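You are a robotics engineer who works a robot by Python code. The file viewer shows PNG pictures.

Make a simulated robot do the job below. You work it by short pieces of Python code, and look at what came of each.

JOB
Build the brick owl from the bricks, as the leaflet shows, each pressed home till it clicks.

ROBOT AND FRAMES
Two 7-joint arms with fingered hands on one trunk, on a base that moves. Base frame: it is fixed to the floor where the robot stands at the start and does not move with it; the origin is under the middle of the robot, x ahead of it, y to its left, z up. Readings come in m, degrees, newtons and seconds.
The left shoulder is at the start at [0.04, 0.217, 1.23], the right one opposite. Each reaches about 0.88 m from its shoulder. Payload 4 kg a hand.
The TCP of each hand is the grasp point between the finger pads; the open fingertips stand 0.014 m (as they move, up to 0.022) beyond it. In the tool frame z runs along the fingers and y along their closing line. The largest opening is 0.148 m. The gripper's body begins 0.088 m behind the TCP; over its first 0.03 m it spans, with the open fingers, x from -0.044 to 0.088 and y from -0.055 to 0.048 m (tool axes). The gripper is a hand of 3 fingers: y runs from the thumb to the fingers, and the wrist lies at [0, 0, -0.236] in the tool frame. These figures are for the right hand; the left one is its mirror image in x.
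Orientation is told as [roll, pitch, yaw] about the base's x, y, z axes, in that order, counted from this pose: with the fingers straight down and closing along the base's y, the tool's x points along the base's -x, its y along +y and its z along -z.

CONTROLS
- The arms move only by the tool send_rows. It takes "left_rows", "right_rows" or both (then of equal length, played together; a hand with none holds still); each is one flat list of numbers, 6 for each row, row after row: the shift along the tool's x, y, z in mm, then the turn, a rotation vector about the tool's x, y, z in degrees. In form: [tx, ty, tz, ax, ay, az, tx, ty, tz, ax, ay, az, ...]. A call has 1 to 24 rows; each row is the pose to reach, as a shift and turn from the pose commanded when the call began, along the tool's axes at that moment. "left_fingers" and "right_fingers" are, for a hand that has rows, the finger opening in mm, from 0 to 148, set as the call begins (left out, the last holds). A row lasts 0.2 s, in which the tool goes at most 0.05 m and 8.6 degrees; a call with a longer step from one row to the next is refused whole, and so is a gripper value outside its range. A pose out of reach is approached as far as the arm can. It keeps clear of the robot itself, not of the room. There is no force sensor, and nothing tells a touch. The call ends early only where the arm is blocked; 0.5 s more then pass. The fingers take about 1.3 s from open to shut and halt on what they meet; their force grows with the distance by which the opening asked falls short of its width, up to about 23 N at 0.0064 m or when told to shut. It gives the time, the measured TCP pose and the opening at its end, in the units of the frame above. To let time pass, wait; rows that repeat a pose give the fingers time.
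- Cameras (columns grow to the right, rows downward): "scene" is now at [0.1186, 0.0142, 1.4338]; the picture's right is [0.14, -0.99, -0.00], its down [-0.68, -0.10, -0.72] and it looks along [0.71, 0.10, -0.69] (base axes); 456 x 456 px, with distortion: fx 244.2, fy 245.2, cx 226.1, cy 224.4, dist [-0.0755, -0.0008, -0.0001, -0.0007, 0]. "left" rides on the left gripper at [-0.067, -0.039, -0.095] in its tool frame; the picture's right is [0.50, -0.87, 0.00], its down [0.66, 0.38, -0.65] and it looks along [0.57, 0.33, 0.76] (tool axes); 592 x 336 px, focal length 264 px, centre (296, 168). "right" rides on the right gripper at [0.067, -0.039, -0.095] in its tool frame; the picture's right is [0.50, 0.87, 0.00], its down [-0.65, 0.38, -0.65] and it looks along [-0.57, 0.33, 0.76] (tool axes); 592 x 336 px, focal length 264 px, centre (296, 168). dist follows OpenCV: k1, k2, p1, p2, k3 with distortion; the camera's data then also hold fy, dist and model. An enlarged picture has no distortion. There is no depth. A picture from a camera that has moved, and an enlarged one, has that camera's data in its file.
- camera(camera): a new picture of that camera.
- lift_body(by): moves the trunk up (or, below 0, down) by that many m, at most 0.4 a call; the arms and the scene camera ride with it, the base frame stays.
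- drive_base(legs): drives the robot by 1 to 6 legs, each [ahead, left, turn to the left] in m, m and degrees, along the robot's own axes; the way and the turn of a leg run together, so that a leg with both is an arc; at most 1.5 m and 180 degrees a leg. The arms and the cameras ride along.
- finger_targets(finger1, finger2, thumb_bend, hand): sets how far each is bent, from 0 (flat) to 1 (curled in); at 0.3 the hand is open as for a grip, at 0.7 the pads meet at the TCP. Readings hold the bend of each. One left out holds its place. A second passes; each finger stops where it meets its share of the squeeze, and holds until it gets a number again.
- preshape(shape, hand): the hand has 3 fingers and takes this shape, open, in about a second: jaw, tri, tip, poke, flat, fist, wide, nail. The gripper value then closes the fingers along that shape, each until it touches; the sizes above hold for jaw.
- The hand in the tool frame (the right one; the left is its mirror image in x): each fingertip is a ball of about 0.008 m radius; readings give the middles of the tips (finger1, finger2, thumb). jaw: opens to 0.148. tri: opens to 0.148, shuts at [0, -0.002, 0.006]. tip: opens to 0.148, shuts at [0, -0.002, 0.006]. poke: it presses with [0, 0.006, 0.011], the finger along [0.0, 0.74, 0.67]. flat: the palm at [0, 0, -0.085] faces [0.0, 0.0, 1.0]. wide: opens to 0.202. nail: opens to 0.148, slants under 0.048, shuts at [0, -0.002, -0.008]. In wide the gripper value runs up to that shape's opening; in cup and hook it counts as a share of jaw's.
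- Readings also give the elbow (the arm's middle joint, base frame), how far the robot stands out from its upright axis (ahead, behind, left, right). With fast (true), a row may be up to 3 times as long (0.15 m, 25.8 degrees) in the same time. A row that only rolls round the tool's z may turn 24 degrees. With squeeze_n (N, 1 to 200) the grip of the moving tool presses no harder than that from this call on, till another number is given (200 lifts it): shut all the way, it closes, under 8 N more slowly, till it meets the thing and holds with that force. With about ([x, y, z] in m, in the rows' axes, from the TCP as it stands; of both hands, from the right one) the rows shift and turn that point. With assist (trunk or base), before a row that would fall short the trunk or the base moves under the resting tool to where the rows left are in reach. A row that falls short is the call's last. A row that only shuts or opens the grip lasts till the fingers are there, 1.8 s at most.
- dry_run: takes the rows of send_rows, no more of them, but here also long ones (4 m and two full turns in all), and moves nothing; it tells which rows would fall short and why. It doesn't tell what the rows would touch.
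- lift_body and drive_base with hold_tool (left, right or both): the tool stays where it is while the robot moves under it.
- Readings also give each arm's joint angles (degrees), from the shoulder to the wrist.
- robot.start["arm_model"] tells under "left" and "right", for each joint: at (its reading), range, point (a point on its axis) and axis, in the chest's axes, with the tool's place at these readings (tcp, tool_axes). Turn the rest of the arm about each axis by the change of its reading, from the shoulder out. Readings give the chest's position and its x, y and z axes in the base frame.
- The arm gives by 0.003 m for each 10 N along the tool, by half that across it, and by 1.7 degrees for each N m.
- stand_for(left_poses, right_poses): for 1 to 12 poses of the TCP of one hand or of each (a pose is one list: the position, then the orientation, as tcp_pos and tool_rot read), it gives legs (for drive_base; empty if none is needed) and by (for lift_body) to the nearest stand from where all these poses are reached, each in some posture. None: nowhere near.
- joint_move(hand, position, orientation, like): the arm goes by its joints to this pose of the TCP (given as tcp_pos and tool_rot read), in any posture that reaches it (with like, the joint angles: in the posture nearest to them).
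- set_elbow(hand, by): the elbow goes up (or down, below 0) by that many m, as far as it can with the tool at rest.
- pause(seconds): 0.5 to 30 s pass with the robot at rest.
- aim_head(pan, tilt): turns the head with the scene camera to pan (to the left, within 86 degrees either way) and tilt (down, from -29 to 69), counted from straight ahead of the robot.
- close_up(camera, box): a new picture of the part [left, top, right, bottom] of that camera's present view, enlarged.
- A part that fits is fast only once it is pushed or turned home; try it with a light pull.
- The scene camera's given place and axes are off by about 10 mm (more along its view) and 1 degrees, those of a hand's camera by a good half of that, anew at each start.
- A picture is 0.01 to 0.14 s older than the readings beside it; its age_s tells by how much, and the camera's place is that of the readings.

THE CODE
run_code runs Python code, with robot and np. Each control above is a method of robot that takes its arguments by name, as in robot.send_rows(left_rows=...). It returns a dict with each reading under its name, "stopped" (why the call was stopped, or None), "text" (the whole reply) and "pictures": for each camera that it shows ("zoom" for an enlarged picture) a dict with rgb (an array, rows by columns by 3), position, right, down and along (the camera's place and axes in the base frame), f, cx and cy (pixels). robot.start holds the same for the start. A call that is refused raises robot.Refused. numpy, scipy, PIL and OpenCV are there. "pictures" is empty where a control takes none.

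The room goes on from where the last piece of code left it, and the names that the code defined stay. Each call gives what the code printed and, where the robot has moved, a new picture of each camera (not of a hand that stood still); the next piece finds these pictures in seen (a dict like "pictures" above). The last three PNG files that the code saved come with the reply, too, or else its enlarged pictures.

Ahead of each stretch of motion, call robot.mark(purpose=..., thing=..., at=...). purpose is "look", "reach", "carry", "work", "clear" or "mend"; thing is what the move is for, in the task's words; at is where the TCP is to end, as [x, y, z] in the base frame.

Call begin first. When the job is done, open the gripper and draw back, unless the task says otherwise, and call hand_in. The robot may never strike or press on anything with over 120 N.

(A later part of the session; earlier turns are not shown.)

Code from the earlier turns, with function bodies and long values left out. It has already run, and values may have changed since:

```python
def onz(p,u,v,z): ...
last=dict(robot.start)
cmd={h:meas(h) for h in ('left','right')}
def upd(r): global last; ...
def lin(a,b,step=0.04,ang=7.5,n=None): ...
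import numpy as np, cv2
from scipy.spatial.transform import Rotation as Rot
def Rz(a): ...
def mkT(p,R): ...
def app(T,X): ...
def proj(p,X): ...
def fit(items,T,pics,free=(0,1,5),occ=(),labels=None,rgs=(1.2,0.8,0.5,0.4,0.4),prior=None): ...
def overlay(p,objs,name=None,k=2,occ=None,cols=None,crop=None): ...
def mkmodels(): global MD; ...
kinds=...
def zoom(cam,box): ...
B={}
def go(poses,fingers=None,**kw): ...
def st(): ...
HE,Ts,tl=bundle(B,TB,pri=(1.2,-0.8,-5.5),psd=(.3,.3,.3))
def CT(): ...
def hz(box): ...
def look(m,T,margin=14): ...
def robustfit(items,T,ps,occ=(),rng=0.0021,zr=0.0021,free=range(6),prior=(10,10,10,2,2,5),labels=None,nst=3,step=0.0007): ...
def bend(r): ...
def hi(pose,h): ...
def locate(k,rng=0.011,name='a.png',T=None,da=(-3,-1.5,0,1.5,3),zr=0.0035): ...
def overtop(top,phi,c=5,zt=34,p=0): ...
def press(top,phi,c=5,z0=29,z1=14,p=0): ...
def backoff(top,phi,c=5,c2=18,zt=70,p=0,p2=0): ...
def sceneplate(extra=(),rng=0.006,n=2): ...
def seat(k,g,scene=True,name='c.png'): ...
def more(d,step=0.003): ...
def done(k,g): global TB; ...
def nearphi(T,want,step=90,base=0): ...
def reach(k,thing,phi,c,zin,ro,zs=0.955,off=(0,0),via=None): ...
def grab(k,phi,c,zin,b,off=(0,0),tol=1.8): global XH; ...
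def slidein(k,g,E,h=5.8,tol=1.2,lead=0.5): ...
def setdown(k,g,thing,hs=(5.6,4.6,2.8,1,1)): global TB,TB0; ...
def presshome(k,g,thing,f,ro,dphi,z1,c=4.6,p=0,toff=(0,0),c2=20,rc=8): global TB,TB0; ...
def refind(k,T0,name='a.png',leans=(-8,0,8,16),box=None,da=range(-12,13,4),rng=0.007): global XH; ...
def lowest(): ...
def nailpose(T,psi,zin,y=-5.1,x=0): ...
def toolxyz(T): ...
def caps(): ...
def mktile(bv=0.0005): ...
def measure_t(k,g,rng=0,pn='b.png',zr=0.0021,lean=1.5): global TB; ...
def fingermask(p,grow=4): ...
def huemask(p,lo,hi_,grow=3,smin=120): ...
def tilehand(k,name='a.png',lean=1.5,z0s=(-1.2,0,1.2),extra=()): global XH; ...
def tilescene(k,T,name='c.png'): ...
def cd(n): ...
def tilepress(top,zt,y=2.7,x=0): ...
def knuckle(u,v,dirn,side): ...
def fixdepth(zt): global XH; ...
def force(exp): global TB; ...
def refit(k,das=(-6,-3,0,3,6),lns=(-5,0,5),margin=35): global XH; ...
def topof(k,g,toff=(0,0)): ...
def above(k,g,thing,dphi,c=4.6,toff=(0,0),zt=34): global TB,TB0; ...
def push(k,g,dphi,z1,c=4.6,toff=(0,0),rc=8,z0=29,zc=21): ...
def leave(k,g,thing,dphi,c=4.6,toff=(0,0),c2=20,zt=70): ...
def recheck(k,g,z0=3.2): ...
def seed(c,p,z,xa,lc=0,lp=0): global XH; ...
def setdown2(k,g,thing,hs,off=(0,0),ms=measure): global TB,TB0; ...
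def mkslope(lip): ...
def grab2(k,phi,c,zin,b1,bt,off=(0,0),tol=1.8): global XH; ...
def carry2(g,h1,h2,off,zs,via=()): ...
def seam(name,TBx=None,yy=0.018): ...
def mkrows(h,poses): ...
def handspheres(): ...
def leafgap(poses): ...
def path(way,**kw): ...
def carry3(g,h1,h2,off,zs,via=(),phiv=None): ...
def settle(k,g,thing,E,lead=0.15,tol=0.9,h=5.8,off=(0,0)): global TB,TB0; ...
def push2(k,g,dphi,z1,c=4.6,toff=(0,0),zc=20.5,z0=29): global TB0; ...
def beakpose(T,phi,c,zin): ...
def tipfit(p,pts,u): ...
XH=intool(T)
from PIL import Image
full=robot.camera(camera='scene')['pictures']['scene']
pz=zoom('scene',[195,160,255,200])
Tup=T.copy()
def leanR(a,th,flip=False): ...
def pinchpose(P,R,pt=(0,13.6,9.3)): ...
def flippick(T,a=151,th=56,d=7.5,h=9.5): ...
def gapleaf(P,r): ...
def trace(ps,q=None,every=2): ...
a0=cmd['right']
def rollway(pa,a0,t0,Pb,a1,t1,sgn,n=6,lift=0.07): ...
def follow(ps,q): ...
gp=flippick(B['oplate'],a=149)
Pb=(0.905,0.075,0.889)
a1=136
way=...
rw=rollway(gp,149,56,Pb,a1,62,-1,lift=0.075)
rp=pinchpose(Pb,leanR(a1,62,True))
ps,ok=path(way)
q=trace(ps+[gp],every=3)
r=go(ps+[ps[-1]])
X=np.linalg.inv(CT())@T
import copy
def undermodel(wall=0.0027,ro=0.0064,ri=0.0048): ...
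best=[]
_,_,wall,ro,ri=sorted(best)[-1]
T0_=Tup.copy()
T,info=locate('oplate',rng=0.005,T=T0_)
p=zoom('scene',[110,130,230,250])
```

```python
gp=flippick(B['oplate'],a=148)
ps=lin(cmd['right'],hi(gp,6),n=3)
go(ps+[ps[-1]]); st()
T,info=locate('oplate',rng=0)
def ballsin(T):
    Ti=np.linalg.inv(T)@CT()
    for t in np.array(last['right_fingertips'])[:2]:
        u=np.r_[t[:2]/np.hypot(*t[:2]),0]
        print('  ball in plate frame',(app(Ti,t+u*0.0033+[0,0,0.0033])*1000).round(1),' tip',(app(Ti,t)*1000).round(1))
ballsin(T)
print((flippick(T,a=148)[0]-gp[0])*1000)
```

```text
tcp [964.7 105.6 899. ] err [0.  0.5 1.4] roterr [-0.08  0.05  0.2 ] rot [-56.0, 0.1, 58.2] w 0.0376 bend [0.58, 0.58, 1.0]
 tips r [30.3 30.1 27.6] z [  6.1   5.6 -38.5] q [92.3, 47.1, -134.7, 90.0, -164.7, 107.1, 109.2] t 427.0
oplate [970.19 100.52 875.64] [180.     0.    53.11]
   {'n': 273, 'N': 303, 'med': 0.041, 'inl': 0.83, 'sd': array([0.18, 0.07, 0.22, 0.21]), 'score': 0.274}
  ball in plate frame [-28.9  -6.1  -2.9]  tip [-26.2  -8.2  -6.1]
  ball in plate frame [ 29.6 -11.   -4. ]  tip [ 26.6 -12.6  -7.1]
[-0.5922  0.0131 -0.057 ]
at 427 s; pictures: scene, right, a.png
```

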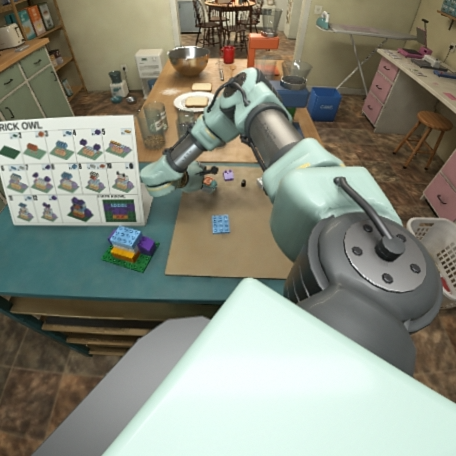

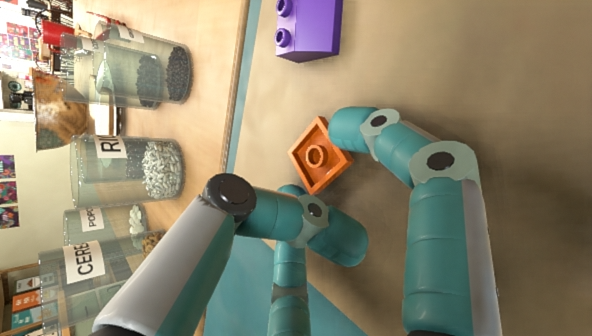

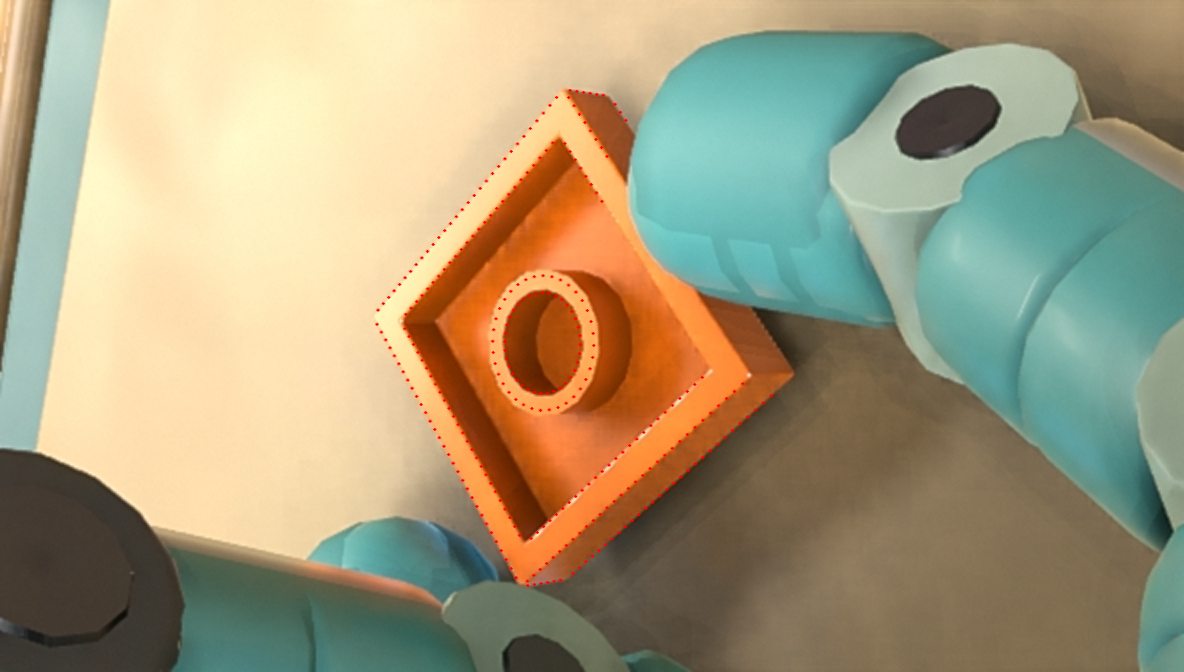

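```python
def tipsin(T,pose=None):
    Ti=np.linalg.inv(T)@(CT() if pose is None else mkT(*pose))
    return app(Ti,np.array(last['right_fingertips']))*1000
Tpl=B['oplate'].copy()
t_=tipsin(Tpl); mid=app(Tpl,t_[:2].mean(0)*0.001)
ang=np.arctan2(t_[1,2]-t_[0,2],t_[1,0]-t_[0,0])
Rc=Rot.from_rotvec(Tpl[:3,1]*ang).as_matrix()
p_,R_=cmd['right']
pn=(mid+Rc@(p_-mid),Rc@R_)
t2=tipsin(Tpl,pn); print(t2.round(1))
sh=Tpl[:3,:3]@np.array([-t2[:2,0].mean(),0.8,-1.2-t2[:2,2].mean()])*0.001
pn=(pn[0]+sh,pn[1]); print(tipsin(Tpl,pn).round(1))
go(lin(cmd['right'],pn,n=2)+[pn]); st()
T,info=locate('oplate',rng=0)
ballsin(T)
```

```text
[[-26.2  -8.2  -6.6]
 [ 26.6 -12.6  -6.6]
 [ -3.7 -54.3 -20.7]]
[[-26.4  -7.4  -1.2]
 [ 26.4 -11.8  -1.2]
 [ -3.9 -53.5 -15.3]]
tcp [965.1 104.4 893.2] err [-0.3 -0.3  1. ] roterr [ 0.27 -0.16  0.2 ] rot [-55.9, 0.8, 58.2] w 0.0376 bend [0.58, 0.58, 1.0]
 tips r [30.3 30.3 27.6] z [  6.1   6.4 -38.5] q [91.5, 46.8, -134.4, 89.0, -164.2, 106.5, 108.8] t 427.7
oplate [970.26 100.11 875.3 ] [180.     0.    53.32]
   {'n': 291, 'N': 320, 'med': 0.03, 'inl': 0.84, 'sd': array([0.17, 0.06, 0.2 , 0.2 ]), 'score': 0.275}
  ball in plate frame [-28.8  -5.7   1.6]  tip [-26.   -7.8  -1.5]
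  ball in plate frame [ 29.2 -10.4   3.2]  tip [ 26.3 -12.   -0.1]
at 428 s; pictures: scene, right, a.png
```

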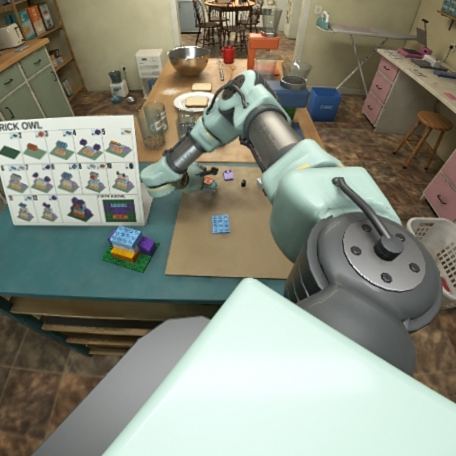

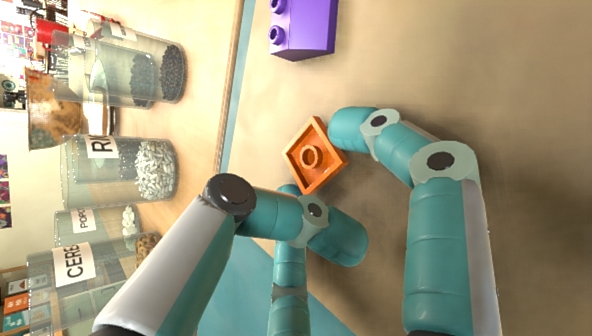

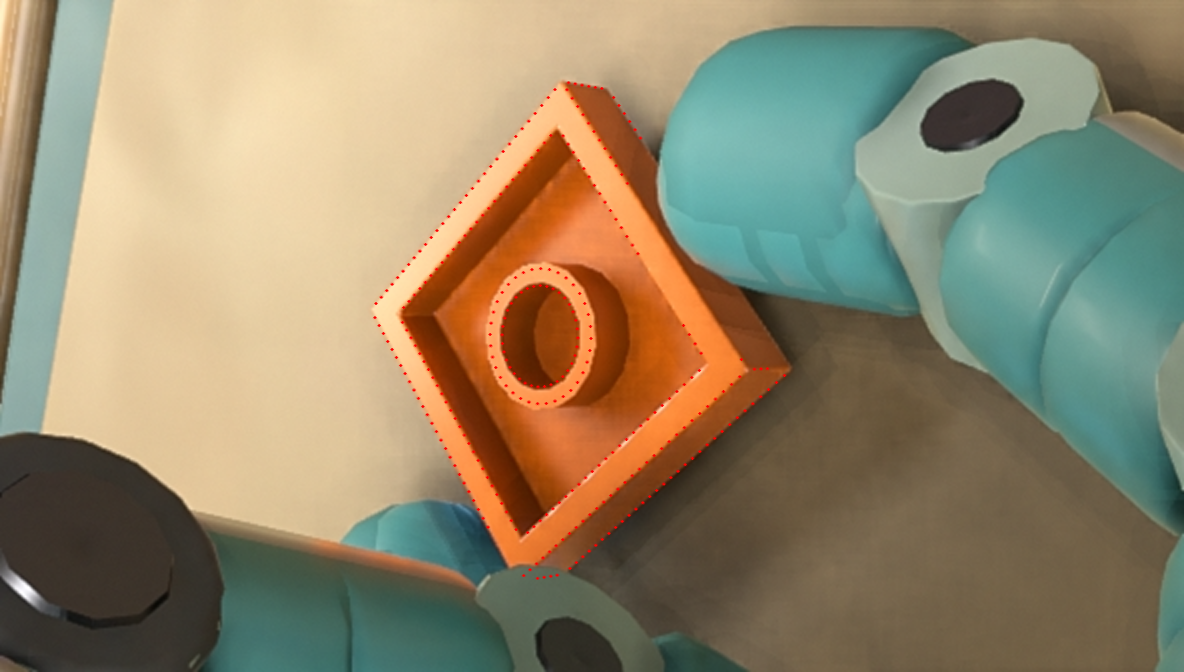

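```python
p_,R_=cmd['right']; pn=(p_+[0,0,-0.0015],R_)
go([pn,pn]); st()
T,info=locate('oplate',rng=0,name=None); ballsin(T)
upd(robot.finger_targets(finger1=bend(20),finger2=bend(20),hand='right')); st()
def inhand2(k,name='a.png',T=None,rng=0.0021):
    global XH
    m=MD[kinds[k]]; T=CT()@XH if T is None else T
    p=look(m,T,16)
    T,info=robustfit(m,T,[p],rng=rng,zr=0.0021,free=range(6),prior=(10,10,10,8,8,8))
    XH=np.linalg.inv(CT())@T
    print(k,info,'\n  world',(T[:3,3]*1000).round(1),'up',T[:3,2].round(3),'tool',(XH[:3,3]*1000).round(2),XH[:3,2].round(3))
    print('  tips',tipsin(T).round(1).tolist())
    if name: overlay(p,[(m,T)],name,k=2)
    return T,info
T,info=inhand2('oplate',T=T)
```

```text
tcp [965.3 106.2 893.4] err [-0.1  1.5  2.7] roterr [ 0.35 -0.21  0.3 ] rot [-55.9, 0.7, 58.3] w 0.0376 bend [0.58, 0.58, 0.99]
 tips r [30.3 30.3 27.6] z [  6.1   6.4 -38.5] q [91.3, 46.9, -134.3, 88.9, -164.3, 106.2, 108.9] t 428.7
oplate [970.46 100.31 874.54] [180.     0.    53.38]
   {'n': 299, 'N': 329, 'med': 0.042, 'inl': 0.84, 'sd': array([0.17, 0.06, 0.21, 0.19]), 'score': 0.276}
  ball in plate frame [-29.1  -5.8   2.3]  tip [-26.3  -7.9  -0.8]
  ball in plate frame [ 28.9 -10.5   3.9]  tip [ 26.  -12.    0.6]
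tcp [965.2 104.9 891. ] err [-0.2  0.2  0.3] roterr [ 0.32 -0.08  0.1 ] rot [-55.8, 0.8, 58.1] w 0.0345 bend [0.64, 0.58, 0.99]
 tips r [19.8 29.6 27.6] z [  5.6  10.4 -38.5] q [91.2, 46.8, -134.3, 88.7, -164.2, 106.2, 108.8] t 430.1
oplate {'n': 208, 'N': 254, 'med': 0.049, 'inl': 0.75, 'sd': array([0.38, 0.12, 0.47, 0.42, 0.67, 0.42]), 'score': 0.213} 
  world [973.5 100.2 876. ] up [ 0.013  0.021 -1.   ] tool [-0.78  6.94 15.86] [-0.044  0.827  0.56 ]
  tips [[-18.2, -8.4, -2.5], [24.8, -11.4, 2.3], [-9.4, -55.8, -13.4]]
at 430 s; pictures: scene, right, a.png
```

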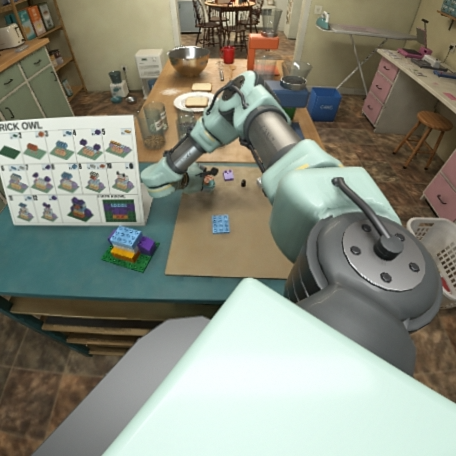

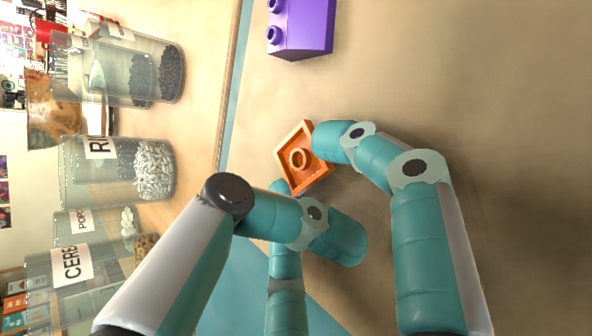

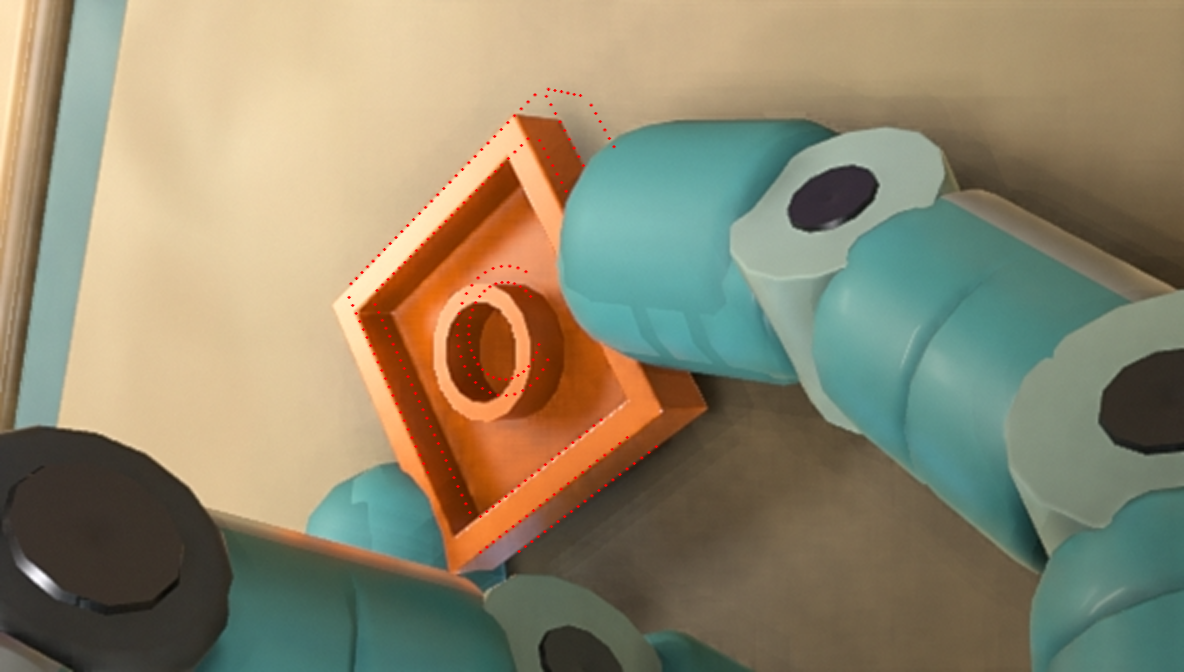

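```python
T,info=inhand2('oplate',T=T,rng=0.0049)
T,info=inhand2('oplate',T=T)
print(last['right_fingertips'])
p=hz([240,100,420,230]); Image.fromarray(p['rgb']).resize((1480,840),Image.LANCZOS).save('b.png')
```

```text
oplate {'n': 236, 'N': 260, 'med': 0.036, 'inl': 0.83, 'sd': array([0.3 , 0.09, 0.37, 0.32, 0.52, 0.35]), 'score': 0.292} 
  world [976.2 103.  875.8] up [-0.017 -0.02  -1.   ] tool [-4.63  6.65 16.59] [0.007 0.83  0.557]
  tips [[-22.5, -8.0, -1.8], [20.6, -12.1, 0.8], [-15.4, -55.5, -13.3]]
oplate {'n': 227, 'N': 259, 'med': 0.039, 'inl': 0.8, 'sd': array([0.3 , 0.09, 0.37, 0.33, 0.52, 0.36]), 'score': 0.288} 
  world [976.2 103.  875.8] up [-0.019 -0.021 -1.   ] tool [-4.64  6.64 16.6 ] [0.009 0.831 0.557]
  tips [[-22.5, -8.0, -1.7], [20.6, -12.1, 0.8], [-15.5, -55.5, -13.2]]
[[0.016, 0.0117, 0.0056], [-0.0271, 0.012, 0.0104], [0.0003, 0.0276, -0.0385]]
at 430 s; pictures: a.png, b.png
```

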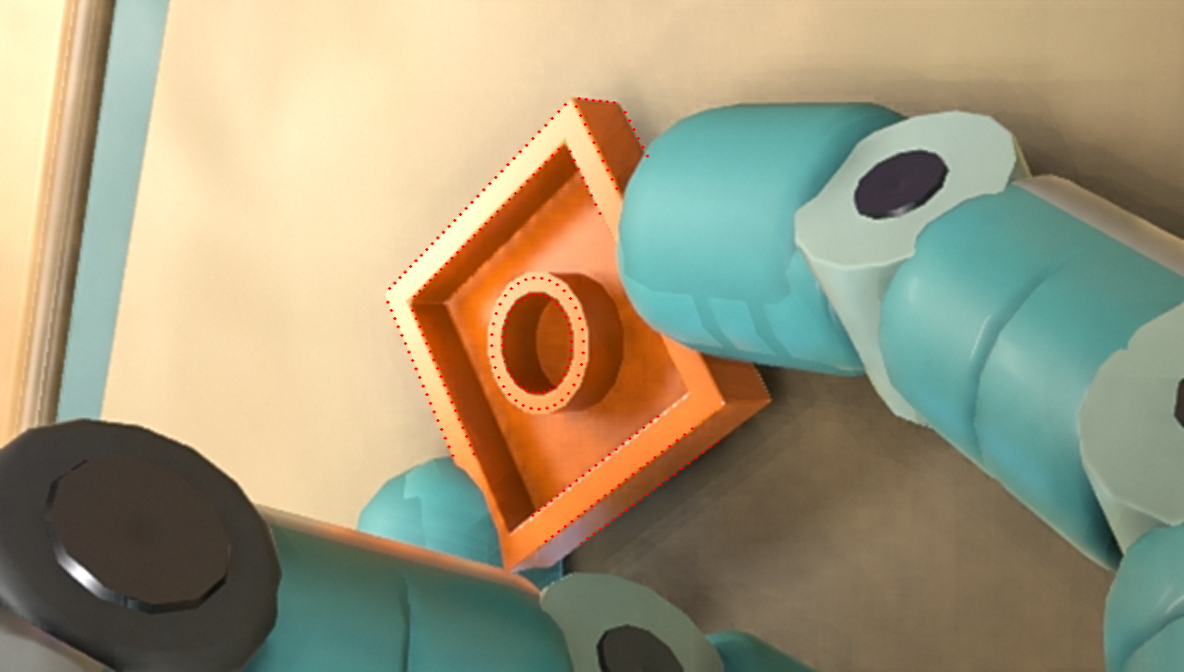

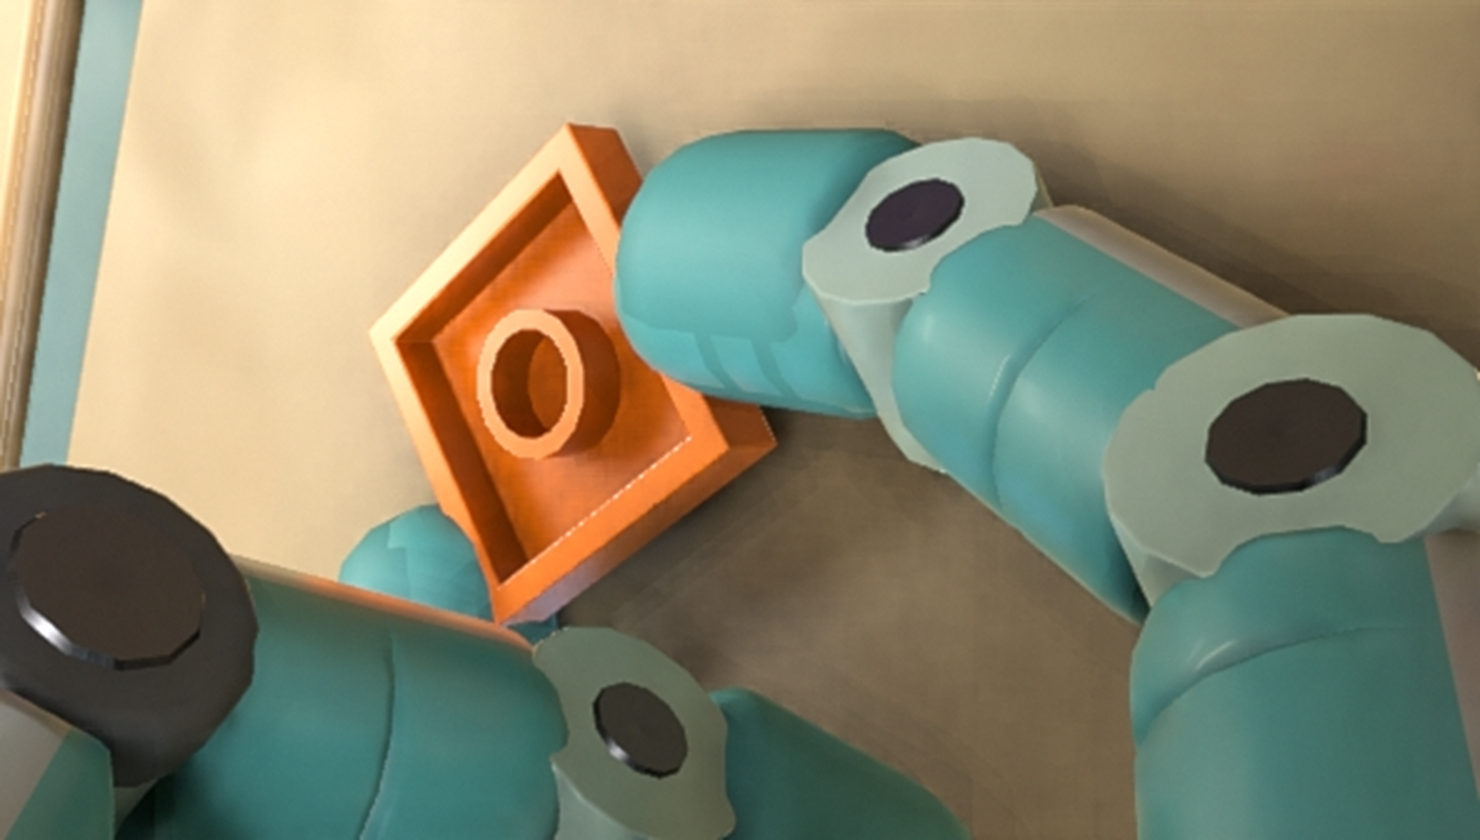

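```python
p_,R_=cmd['right']
go([(p_+[0,0,z*0.001],R_) for z in (4,9,14,14)]); st()
T,info=inhand2('oplate')
```

```text
tcp [964.  104.7 905.3] err [-1.4  0.   0.6] roterr [ 0.23 -0.02  0.2 ] rot [-55.8, 0.9, 58.2] w 0.0338 bend [0.64, 0.57, 1.0]
 tips r [19.5 30.2 27.6] z [  6.5   9.9 -38.5] q [93.4, 47.5, -134.8, 90.4, -164.2, 107.4, 107.6] t 431.1
oplate {'n': 222, 'N': 256, 'med': 0.043, 'inl': 0.78, 'sd': array([0.32, 0.09, 0.39, 0.33, 0.55, 0.37]), 'score': 0.287} 
  world [976.4 103.8 888.5] up [-0.032 -0.02  -0.999] tool [-5.39  7.81 17.07] [0.014 0.837 0.547]
  tips [[-22.3, -7.1, -1.6], [20.0, -12.7, -0.4], [-17.1, -55.1, -13.7]]
at 431 s; pictures: scene, right, a.png
```

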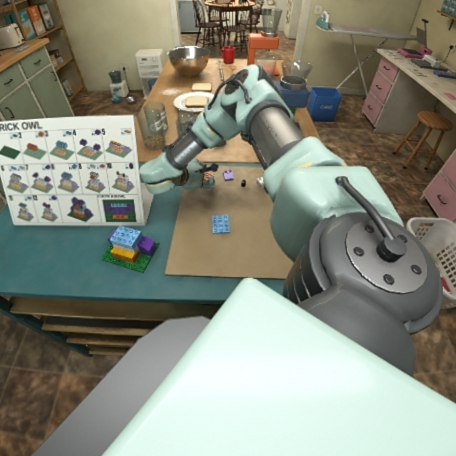

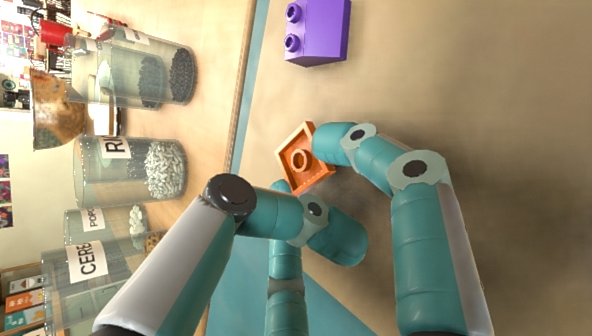

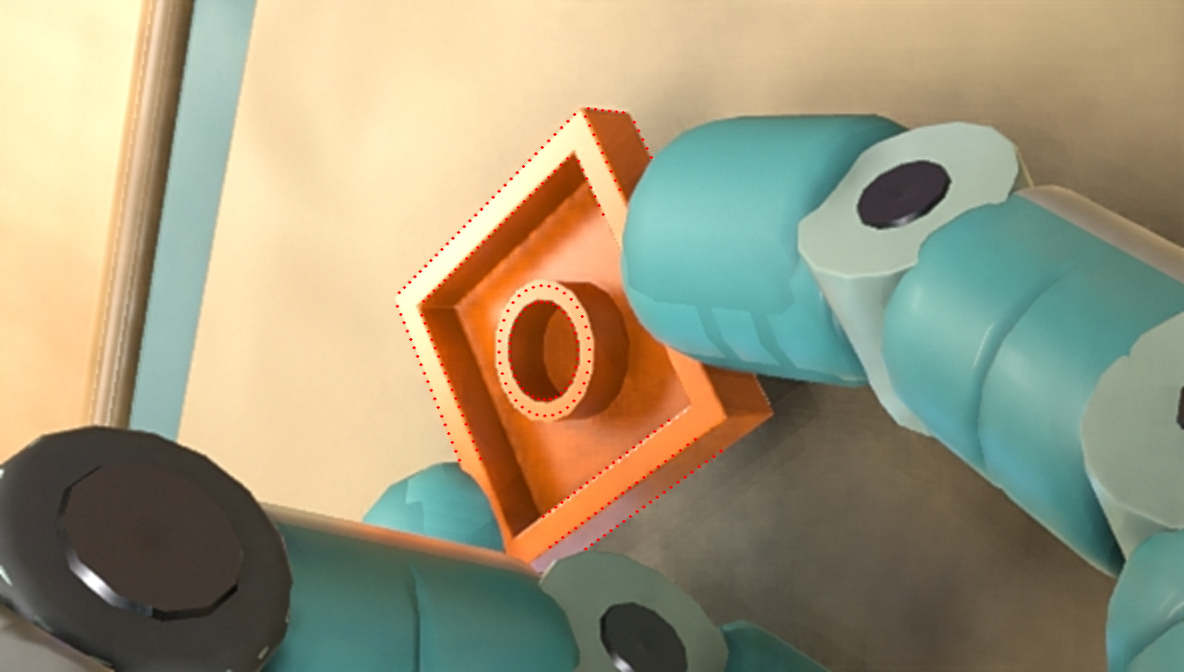

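```python
def heights(pose,z0=0.865):
    T=mkT(*pose)
    o={}
    for nm,c,r in (('thPIP',(0,-26,-40),11.5),('thDIP',(0,4.5,-28),10),('thMCP',(0,-40,-90),15),('palm',(0,0,-125),52),('wrist',(0,0,-236),70)):
        o[nm]=round((app(T,np.array(c)*0.001)[2]-z0)*1000-r,1)
    cam=np.array([HE[:3,3]+HE[:3,0]*a+HE[:3,1]*b+HE[:3,2]*c for a in(-.016,.016) for b in (-.016,.016) for c in (0.003,-.02)])
    o['cam']=round((app(T,cam)[:,2].min()-z0)*1000,1)
    Tb=T@XH; m=MD['p22']
    cs=app(Tb,np.array([[a*m.a,b*m.b,c] for a in(-1,1) for b in(-1,1) for c in (0,m.h)]))
    o['plate']=np.sort((cs[:,2]-z0)*1000)[:2].round(1).tolist()
    o['angle']=round(float(np.degrees(np.arccos(-Tb[2,2]))),1)
    return o
Pb=(0.905,0.075,0.865+0.026); rp=pinchpose(Pb,leanR(136,62,True)); print(heights(rp))
rw=rollway(cmd['right'],148,56,Pb,136,62,-1,n=16,lift=0.075)
# ease the height in and out so the roll flows into the descent
ps=[hi(cmd['right'],18),hi(cmd['right'],38)]+rw+[hi(rp,34),hi(rp,22),hi(rp,15)]
print([min(v for kk,v in heights(p).items() if kk not in('plate','angle')) for p in ps], leafgap(ps))
r=robot.dry_run(right_rows=mkrows('right',ps)); print(r['text'][:300])
rows=np.array(mkrows('right',ps)).reshape(-1,6)
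for a,b in zip([cmd['right']]+ps,ps): print(round(np.linalg.norm(a[0]-b[0])*1000), round(np.degrees(Rot.from_matrix(a[1].T@b[1]).magnitude()),1),end=' | ')
```

```text
{'thPIP': np.float64(2.7), 'thDIP': np.float64(25.5), 'thMCP': np.float64(10.3), 'palm': np.float64(25.0), 'wrist': np.float64(59.2), 'cam': np.float64(5.8), 'plate': [1.0, 4.1], 'angle': 118.8}
[np.float64(59.6), np.float64(79.6), np.float64(92.4), np.float64(92.1), np.float64(91.5), np.float64(90.6), np.float64(89.5), np.float64(88.1), np.float64(86.6), np.float64(84.9), np.float64(83.2), np.float64(81.0), np.float64(74.2), np.float64(68.0), np.float64(62.4), np.float64(57.7), np.float64(54.1), np.float64(51.8), np.float64(50.7), np.float64(36.7), np.float64(24.7), np.float64(17.7)] 27
every row is in reach
right fingertips at the last pose, as now bent (base frame): [[0.912, 0.088, 0.908], [0.885, 0.055, 0.906], [0.879, 0.099, 0.942]]
18 0.0 | 20 0.0 | 13 1.1 | 3 10.9 | 3 10.9 | 3 10.9 | 4 10.9 | 4 10.9 | 4 10.9 | 5 10.9 | 5 10.9 | 5 10.9 | 6 10.9 | 6 10.9 | 6 10.9 | 6 10.9 | 7 10.9 | 7 10.9 | 7 10.9 | 14 0.0 | 12 0.0 | 7 0.0 |
at 431 s; pictures: scene
```

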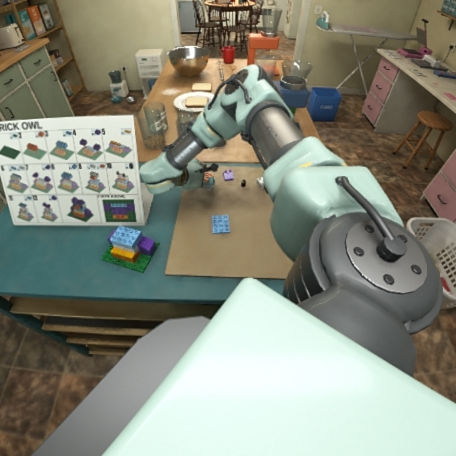

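```python
Pa=cmd['right'][0]+cmd['right'][1]@np.array([0,13.6,9.3])*0.001
R_a=cmd['right'][1]; R_b=rp[1]@Rz(180)[:3,:3]; rv=Rot.from_matrix(R_a.T@R_b).as_rotvec()
ps=[hi(cmd['right'],14),hi(cmd['right'],30)]
for u in np.linspace(0,1,23)[1:]:
    R=R_a@Rot.from_rotvec(rv*u).as_matrix()@Rz(-180*u)[:3,:3]
    P=Pa*(1-u)+np.array(Pb)*u; P[2]=0.865+0.001*np.interp(u,[0,0.1,0.65,1],[56,64,64,42])
    ps.append(pinchpose(P,R))
print([min(v for kk,v in heights(p).items() if kk not in('plate','angle')).round() for p in ps], leafgap(ps))
print(max(np.degrees(Rot.from_matrix(a[1].T@b[1]).magnitude()) for a,b in zip(ps,ps[1:])))
r=robot.dry_run(right_rows=mkrows('right',ps)); print(r['text'][:100])
assert 'every row' in r['text']
robot.mark(purpose='mend',thing='orange 2x2 plate (turn it studs up)',at=[float(v) for v in rp[0]])
go(ps); st()
T,info=inhand2('oplate'); print(heights(cmd['right']))
p=zoom('scene',[150,150,250,250]); Image.fromarray(p['rgb']).resize((1000,1000),Image.LANCZOS).save('b.png')
```

```text
[np.float64(56.0), np.float64(72.0), np.float64(78.0), np.float64(81.0), np.float64(81.0), np.float64(81.0), np.float64(80.0), np.float64(79.0), np.float64(78.0), np.float64(77.0), np.float64(76.0), np.float64(74.0), np.float64(73.0), np.float64(72.0), np.float64(68.0), np.float64(63.0), np.float64(56.0), np.float64(49.0), np.float64(43.0), np.float64(37.0), np.float64(31.0), np.float64(26.0), np.float64(22.0), np.float64(19.0)] 27
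7.874273286258146
every row is in reach
right fingertips at the last pose, as now bent (base frame): [[0.912, 0.088, 0
tcp [892.1  85.8 901.6] err [-2.4  0.7  2.2] roterr [ 0.   -0.14  0.4 ] rot [62.1, 0.1, -133.6] w 0.0338 bend [0.64, 0.57, 1.0]
 tips r [19.5 30.2 27.6] z [  6.5   9.9 -38.5] q [97.0, 36.5, -148.0, 96.4, -152.6, 116.0, -54.4] t 436.5
oplate {'n': 243, 'N': 257, 'med': 0.06, 'inl': 0.79, 'sd': array([0.15, 0.46, 0.04, 0.37, 0.36, 0.41]), 'score': 0.272} 
  world [904.2  68.3 898.3] up [ 0.642 -0.599  0.479] tool [-5.38  7.78 16.96] [0.015 0.835 0.55 ]
  tips [[-22.2, -7.1, -1.6], [20.0, -12.6, -0.4], [-17.0, -54.9, -13.9]]
{'thPIP': np.float64(18.7), 'thDIP': np.float64(41.5), 'thMCP': np.float64(26.3), 'palm': np.float64(41.0), 'wrist': np.float64(75.2), 'cam': np.float64(21.8), 'plate': [17.0, 20.1], 'angle': 118.6}
at 436 s; pictures: scene, right, a.png, b.png
```

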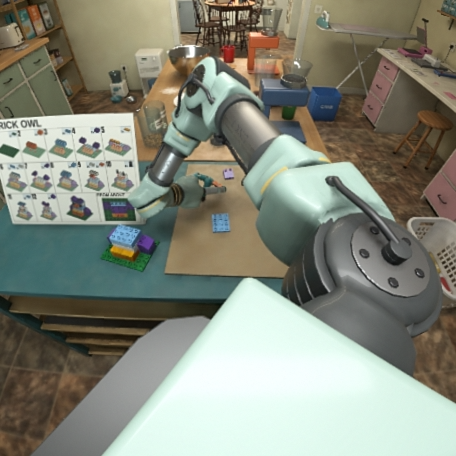

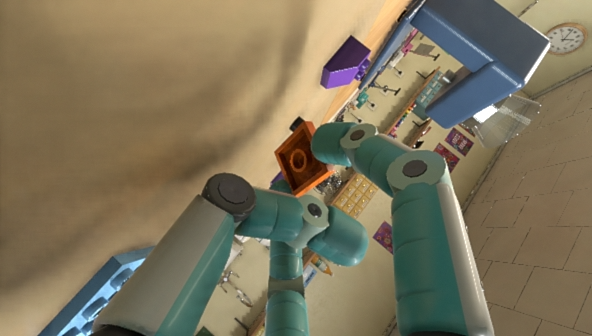

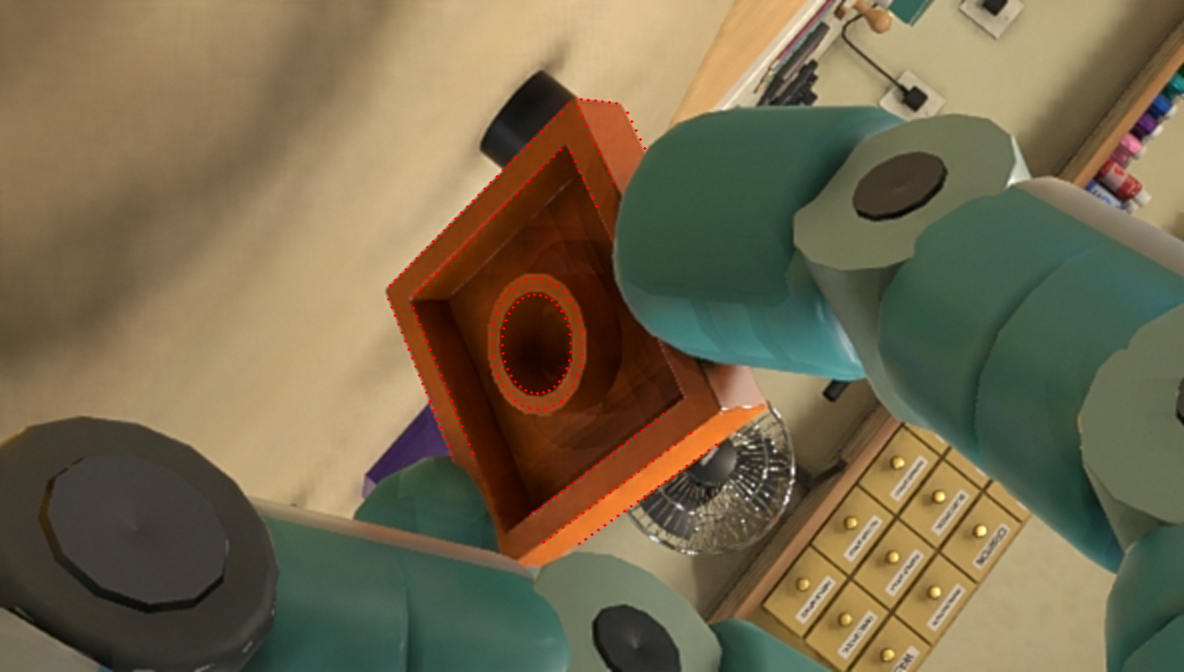

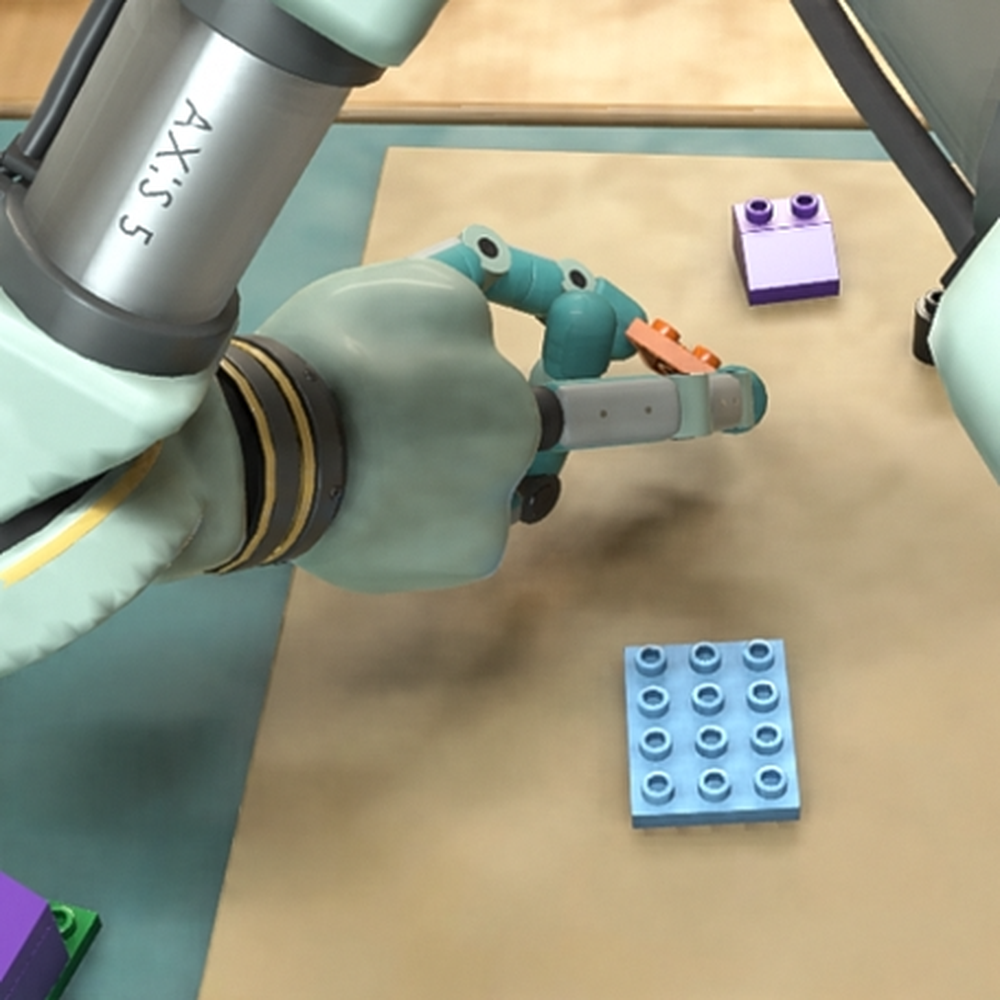

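```python
p_,R_=cmd['right']
go([(p_+[0,0,-z*0.001],R_) for z in (8,14,17,17)]); st()
T,info=inhand2('oplate',name=None); print(heights(cmd['right']))
upd(robot.finger_targets(finger1=bend(36),finger2=bend(40),hand='right')); st()
r=robot.camera(camera='right')
Image.fromarray(r['pictures']['right']['rgb']).resize((1184,672),Image.LANCZOS).save('a.png')
p=zoom('scene',[180,160,250,230]); Image.fromarray(p['rgb']).resize((900,900),Image.LANCZOS).save('b.png')
```

```text
tcp [893.6  85.1 883.9] err [-0.9 -0.   1.5] roterr [ 0.07 -0.21  0.3 ] rot [62.1, 0.2, -133.7] w 0.0338 bend [0.64, 0.57, 1.0]
 tips r [19.5 30.2 27.6] z [  6.5   9.9 -38.5] q [94.3, 35.9, -147.4, 94.1, -152.6, 114.7, -53.4] t 437.4
oplate {'n': 240, 'N': 256, 'med': 0.049, 'inl': 0.79, 'sd': array([0.16, 0.46, 0.04, 0.36, 0.37, 0.41]), 'score': 0.247} 
  world [904.2  68.2 881.5] up [ 0.642 -0.596  0.483] tool [-5.43  8.01 16.91] [0.018 0.837 0.547]
  tips [[-22.2, -7.0, -1.7], [20.1, -12.3, -0.5], [-16.8, -54.9, -13.8]]
{'thPIP': np.float64(1.7), 'thDIP': np.float64(24.5), 'thMCP': np.float64(9.3), 'palm': np.float64(24.0), 'wrist': np.float64(58.2), 'cam': np.float64(4.8), 'plate': [0.4, 3.4], 'angle': 118.9}
tcp [893.5  85.  883.5] err [-1.  -0.1  1.1] roterr [ 0.14 -0.14  0.3 ] rot [62.0, 0.2, -133.7] w 0.0397 bend [0.54, 0.52, 1.0]
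 tips r [38.1 40.9 27.6] z [  5.4   7.3 -38.5] q [94.3, 36.0, -147.3, 94.1, -152.6, 114.7, -53.3] t 438.7
at 439 s; pictures: scene, right, a.png, b.png
```

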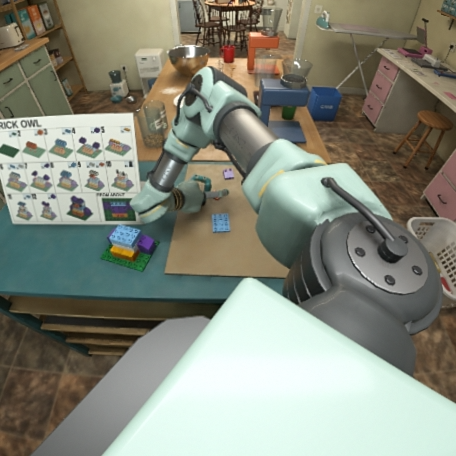

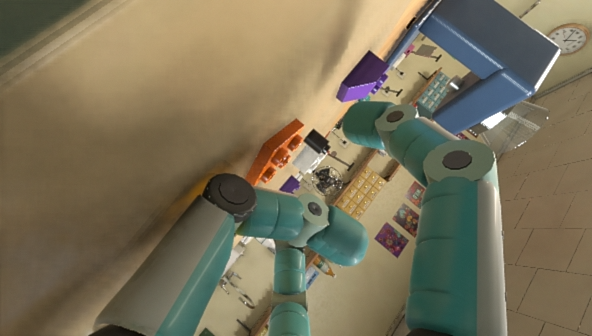

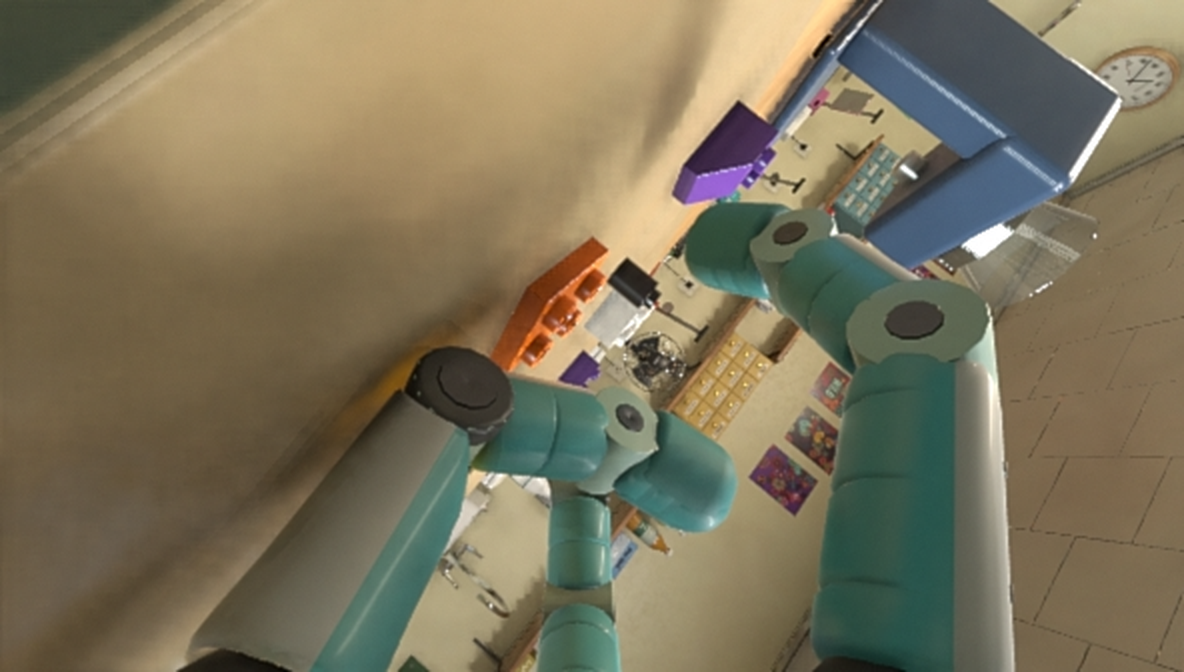

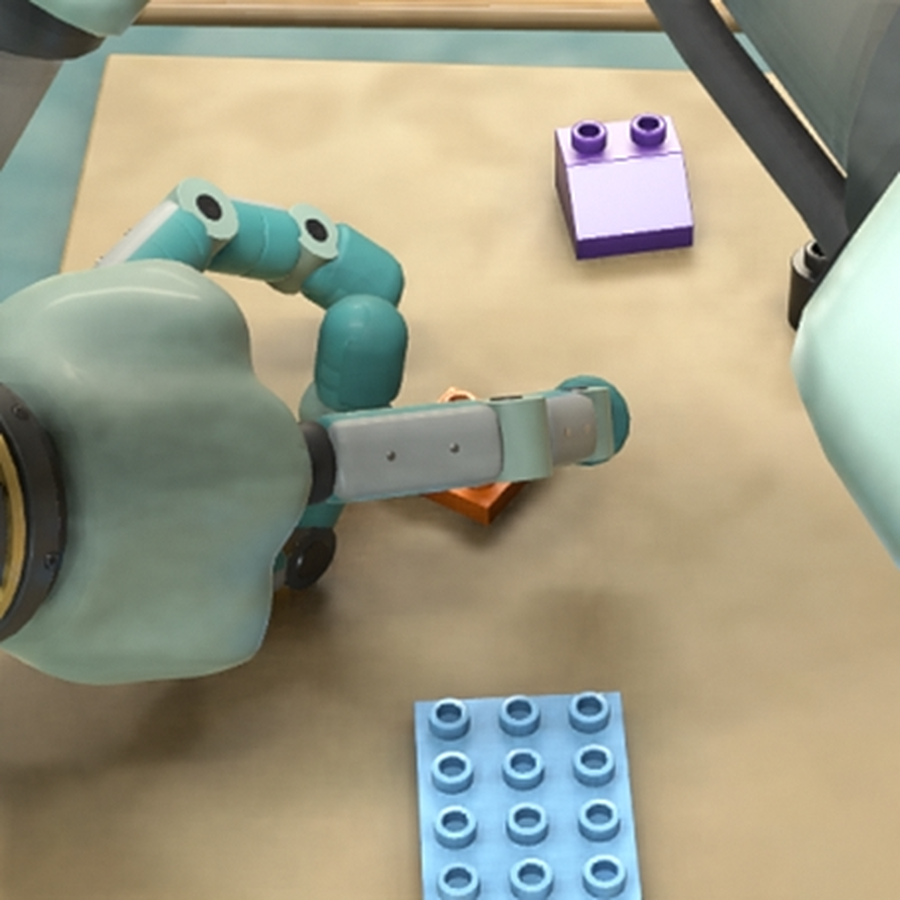

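```python
kinds['oplate']='p22'
pf=hz([200,80,460,290])
print(pf['rgb'].shape, pf['f'])
def drawballs(p,name,offs,k=2,rho=0.008):
    im=cv2.resize(np.asarray(p['rgb']).astype(np.uint8),None,fx=k,fy=k,interpolation=cv2.INTER_CUBIC)
    for off,col in offs:
        for c in np.array(last['right_fingertips']):
            c=app(CT(),c+np.array(off)*0.001)
            d=c-p['position']; d/=np.linalg.norm(d); a=np.cross(d,[0,0,1]); a/=np.linalg.norm(a); b=np.cross(d,a)
            t=np.linspace(0,2*np.pi,60)[:,None]
            uv=proj(p,c+rho*(a*np.cos(t)+b*np.sin(t)))*k
            cv2.polylines(im,[np.int32(uv)],True,col,1,cv2.LINE_AA)
    Image.fromarray(im).save(name)
drawballs(pf,'a.png',[((0,0,0),(255,0,0)),((0,0,4.3),(255,255,0))],k=3)
print(last['right_fingertips'])
```

```text
(336, 592, 3) 422.4
[[0.0329, 0.0192, 0.0054], [-0.0358, 0.0197, 0.0073], [0.0003, 0.0276, -0.0385]]
at 439 s; pictures: a.png
```

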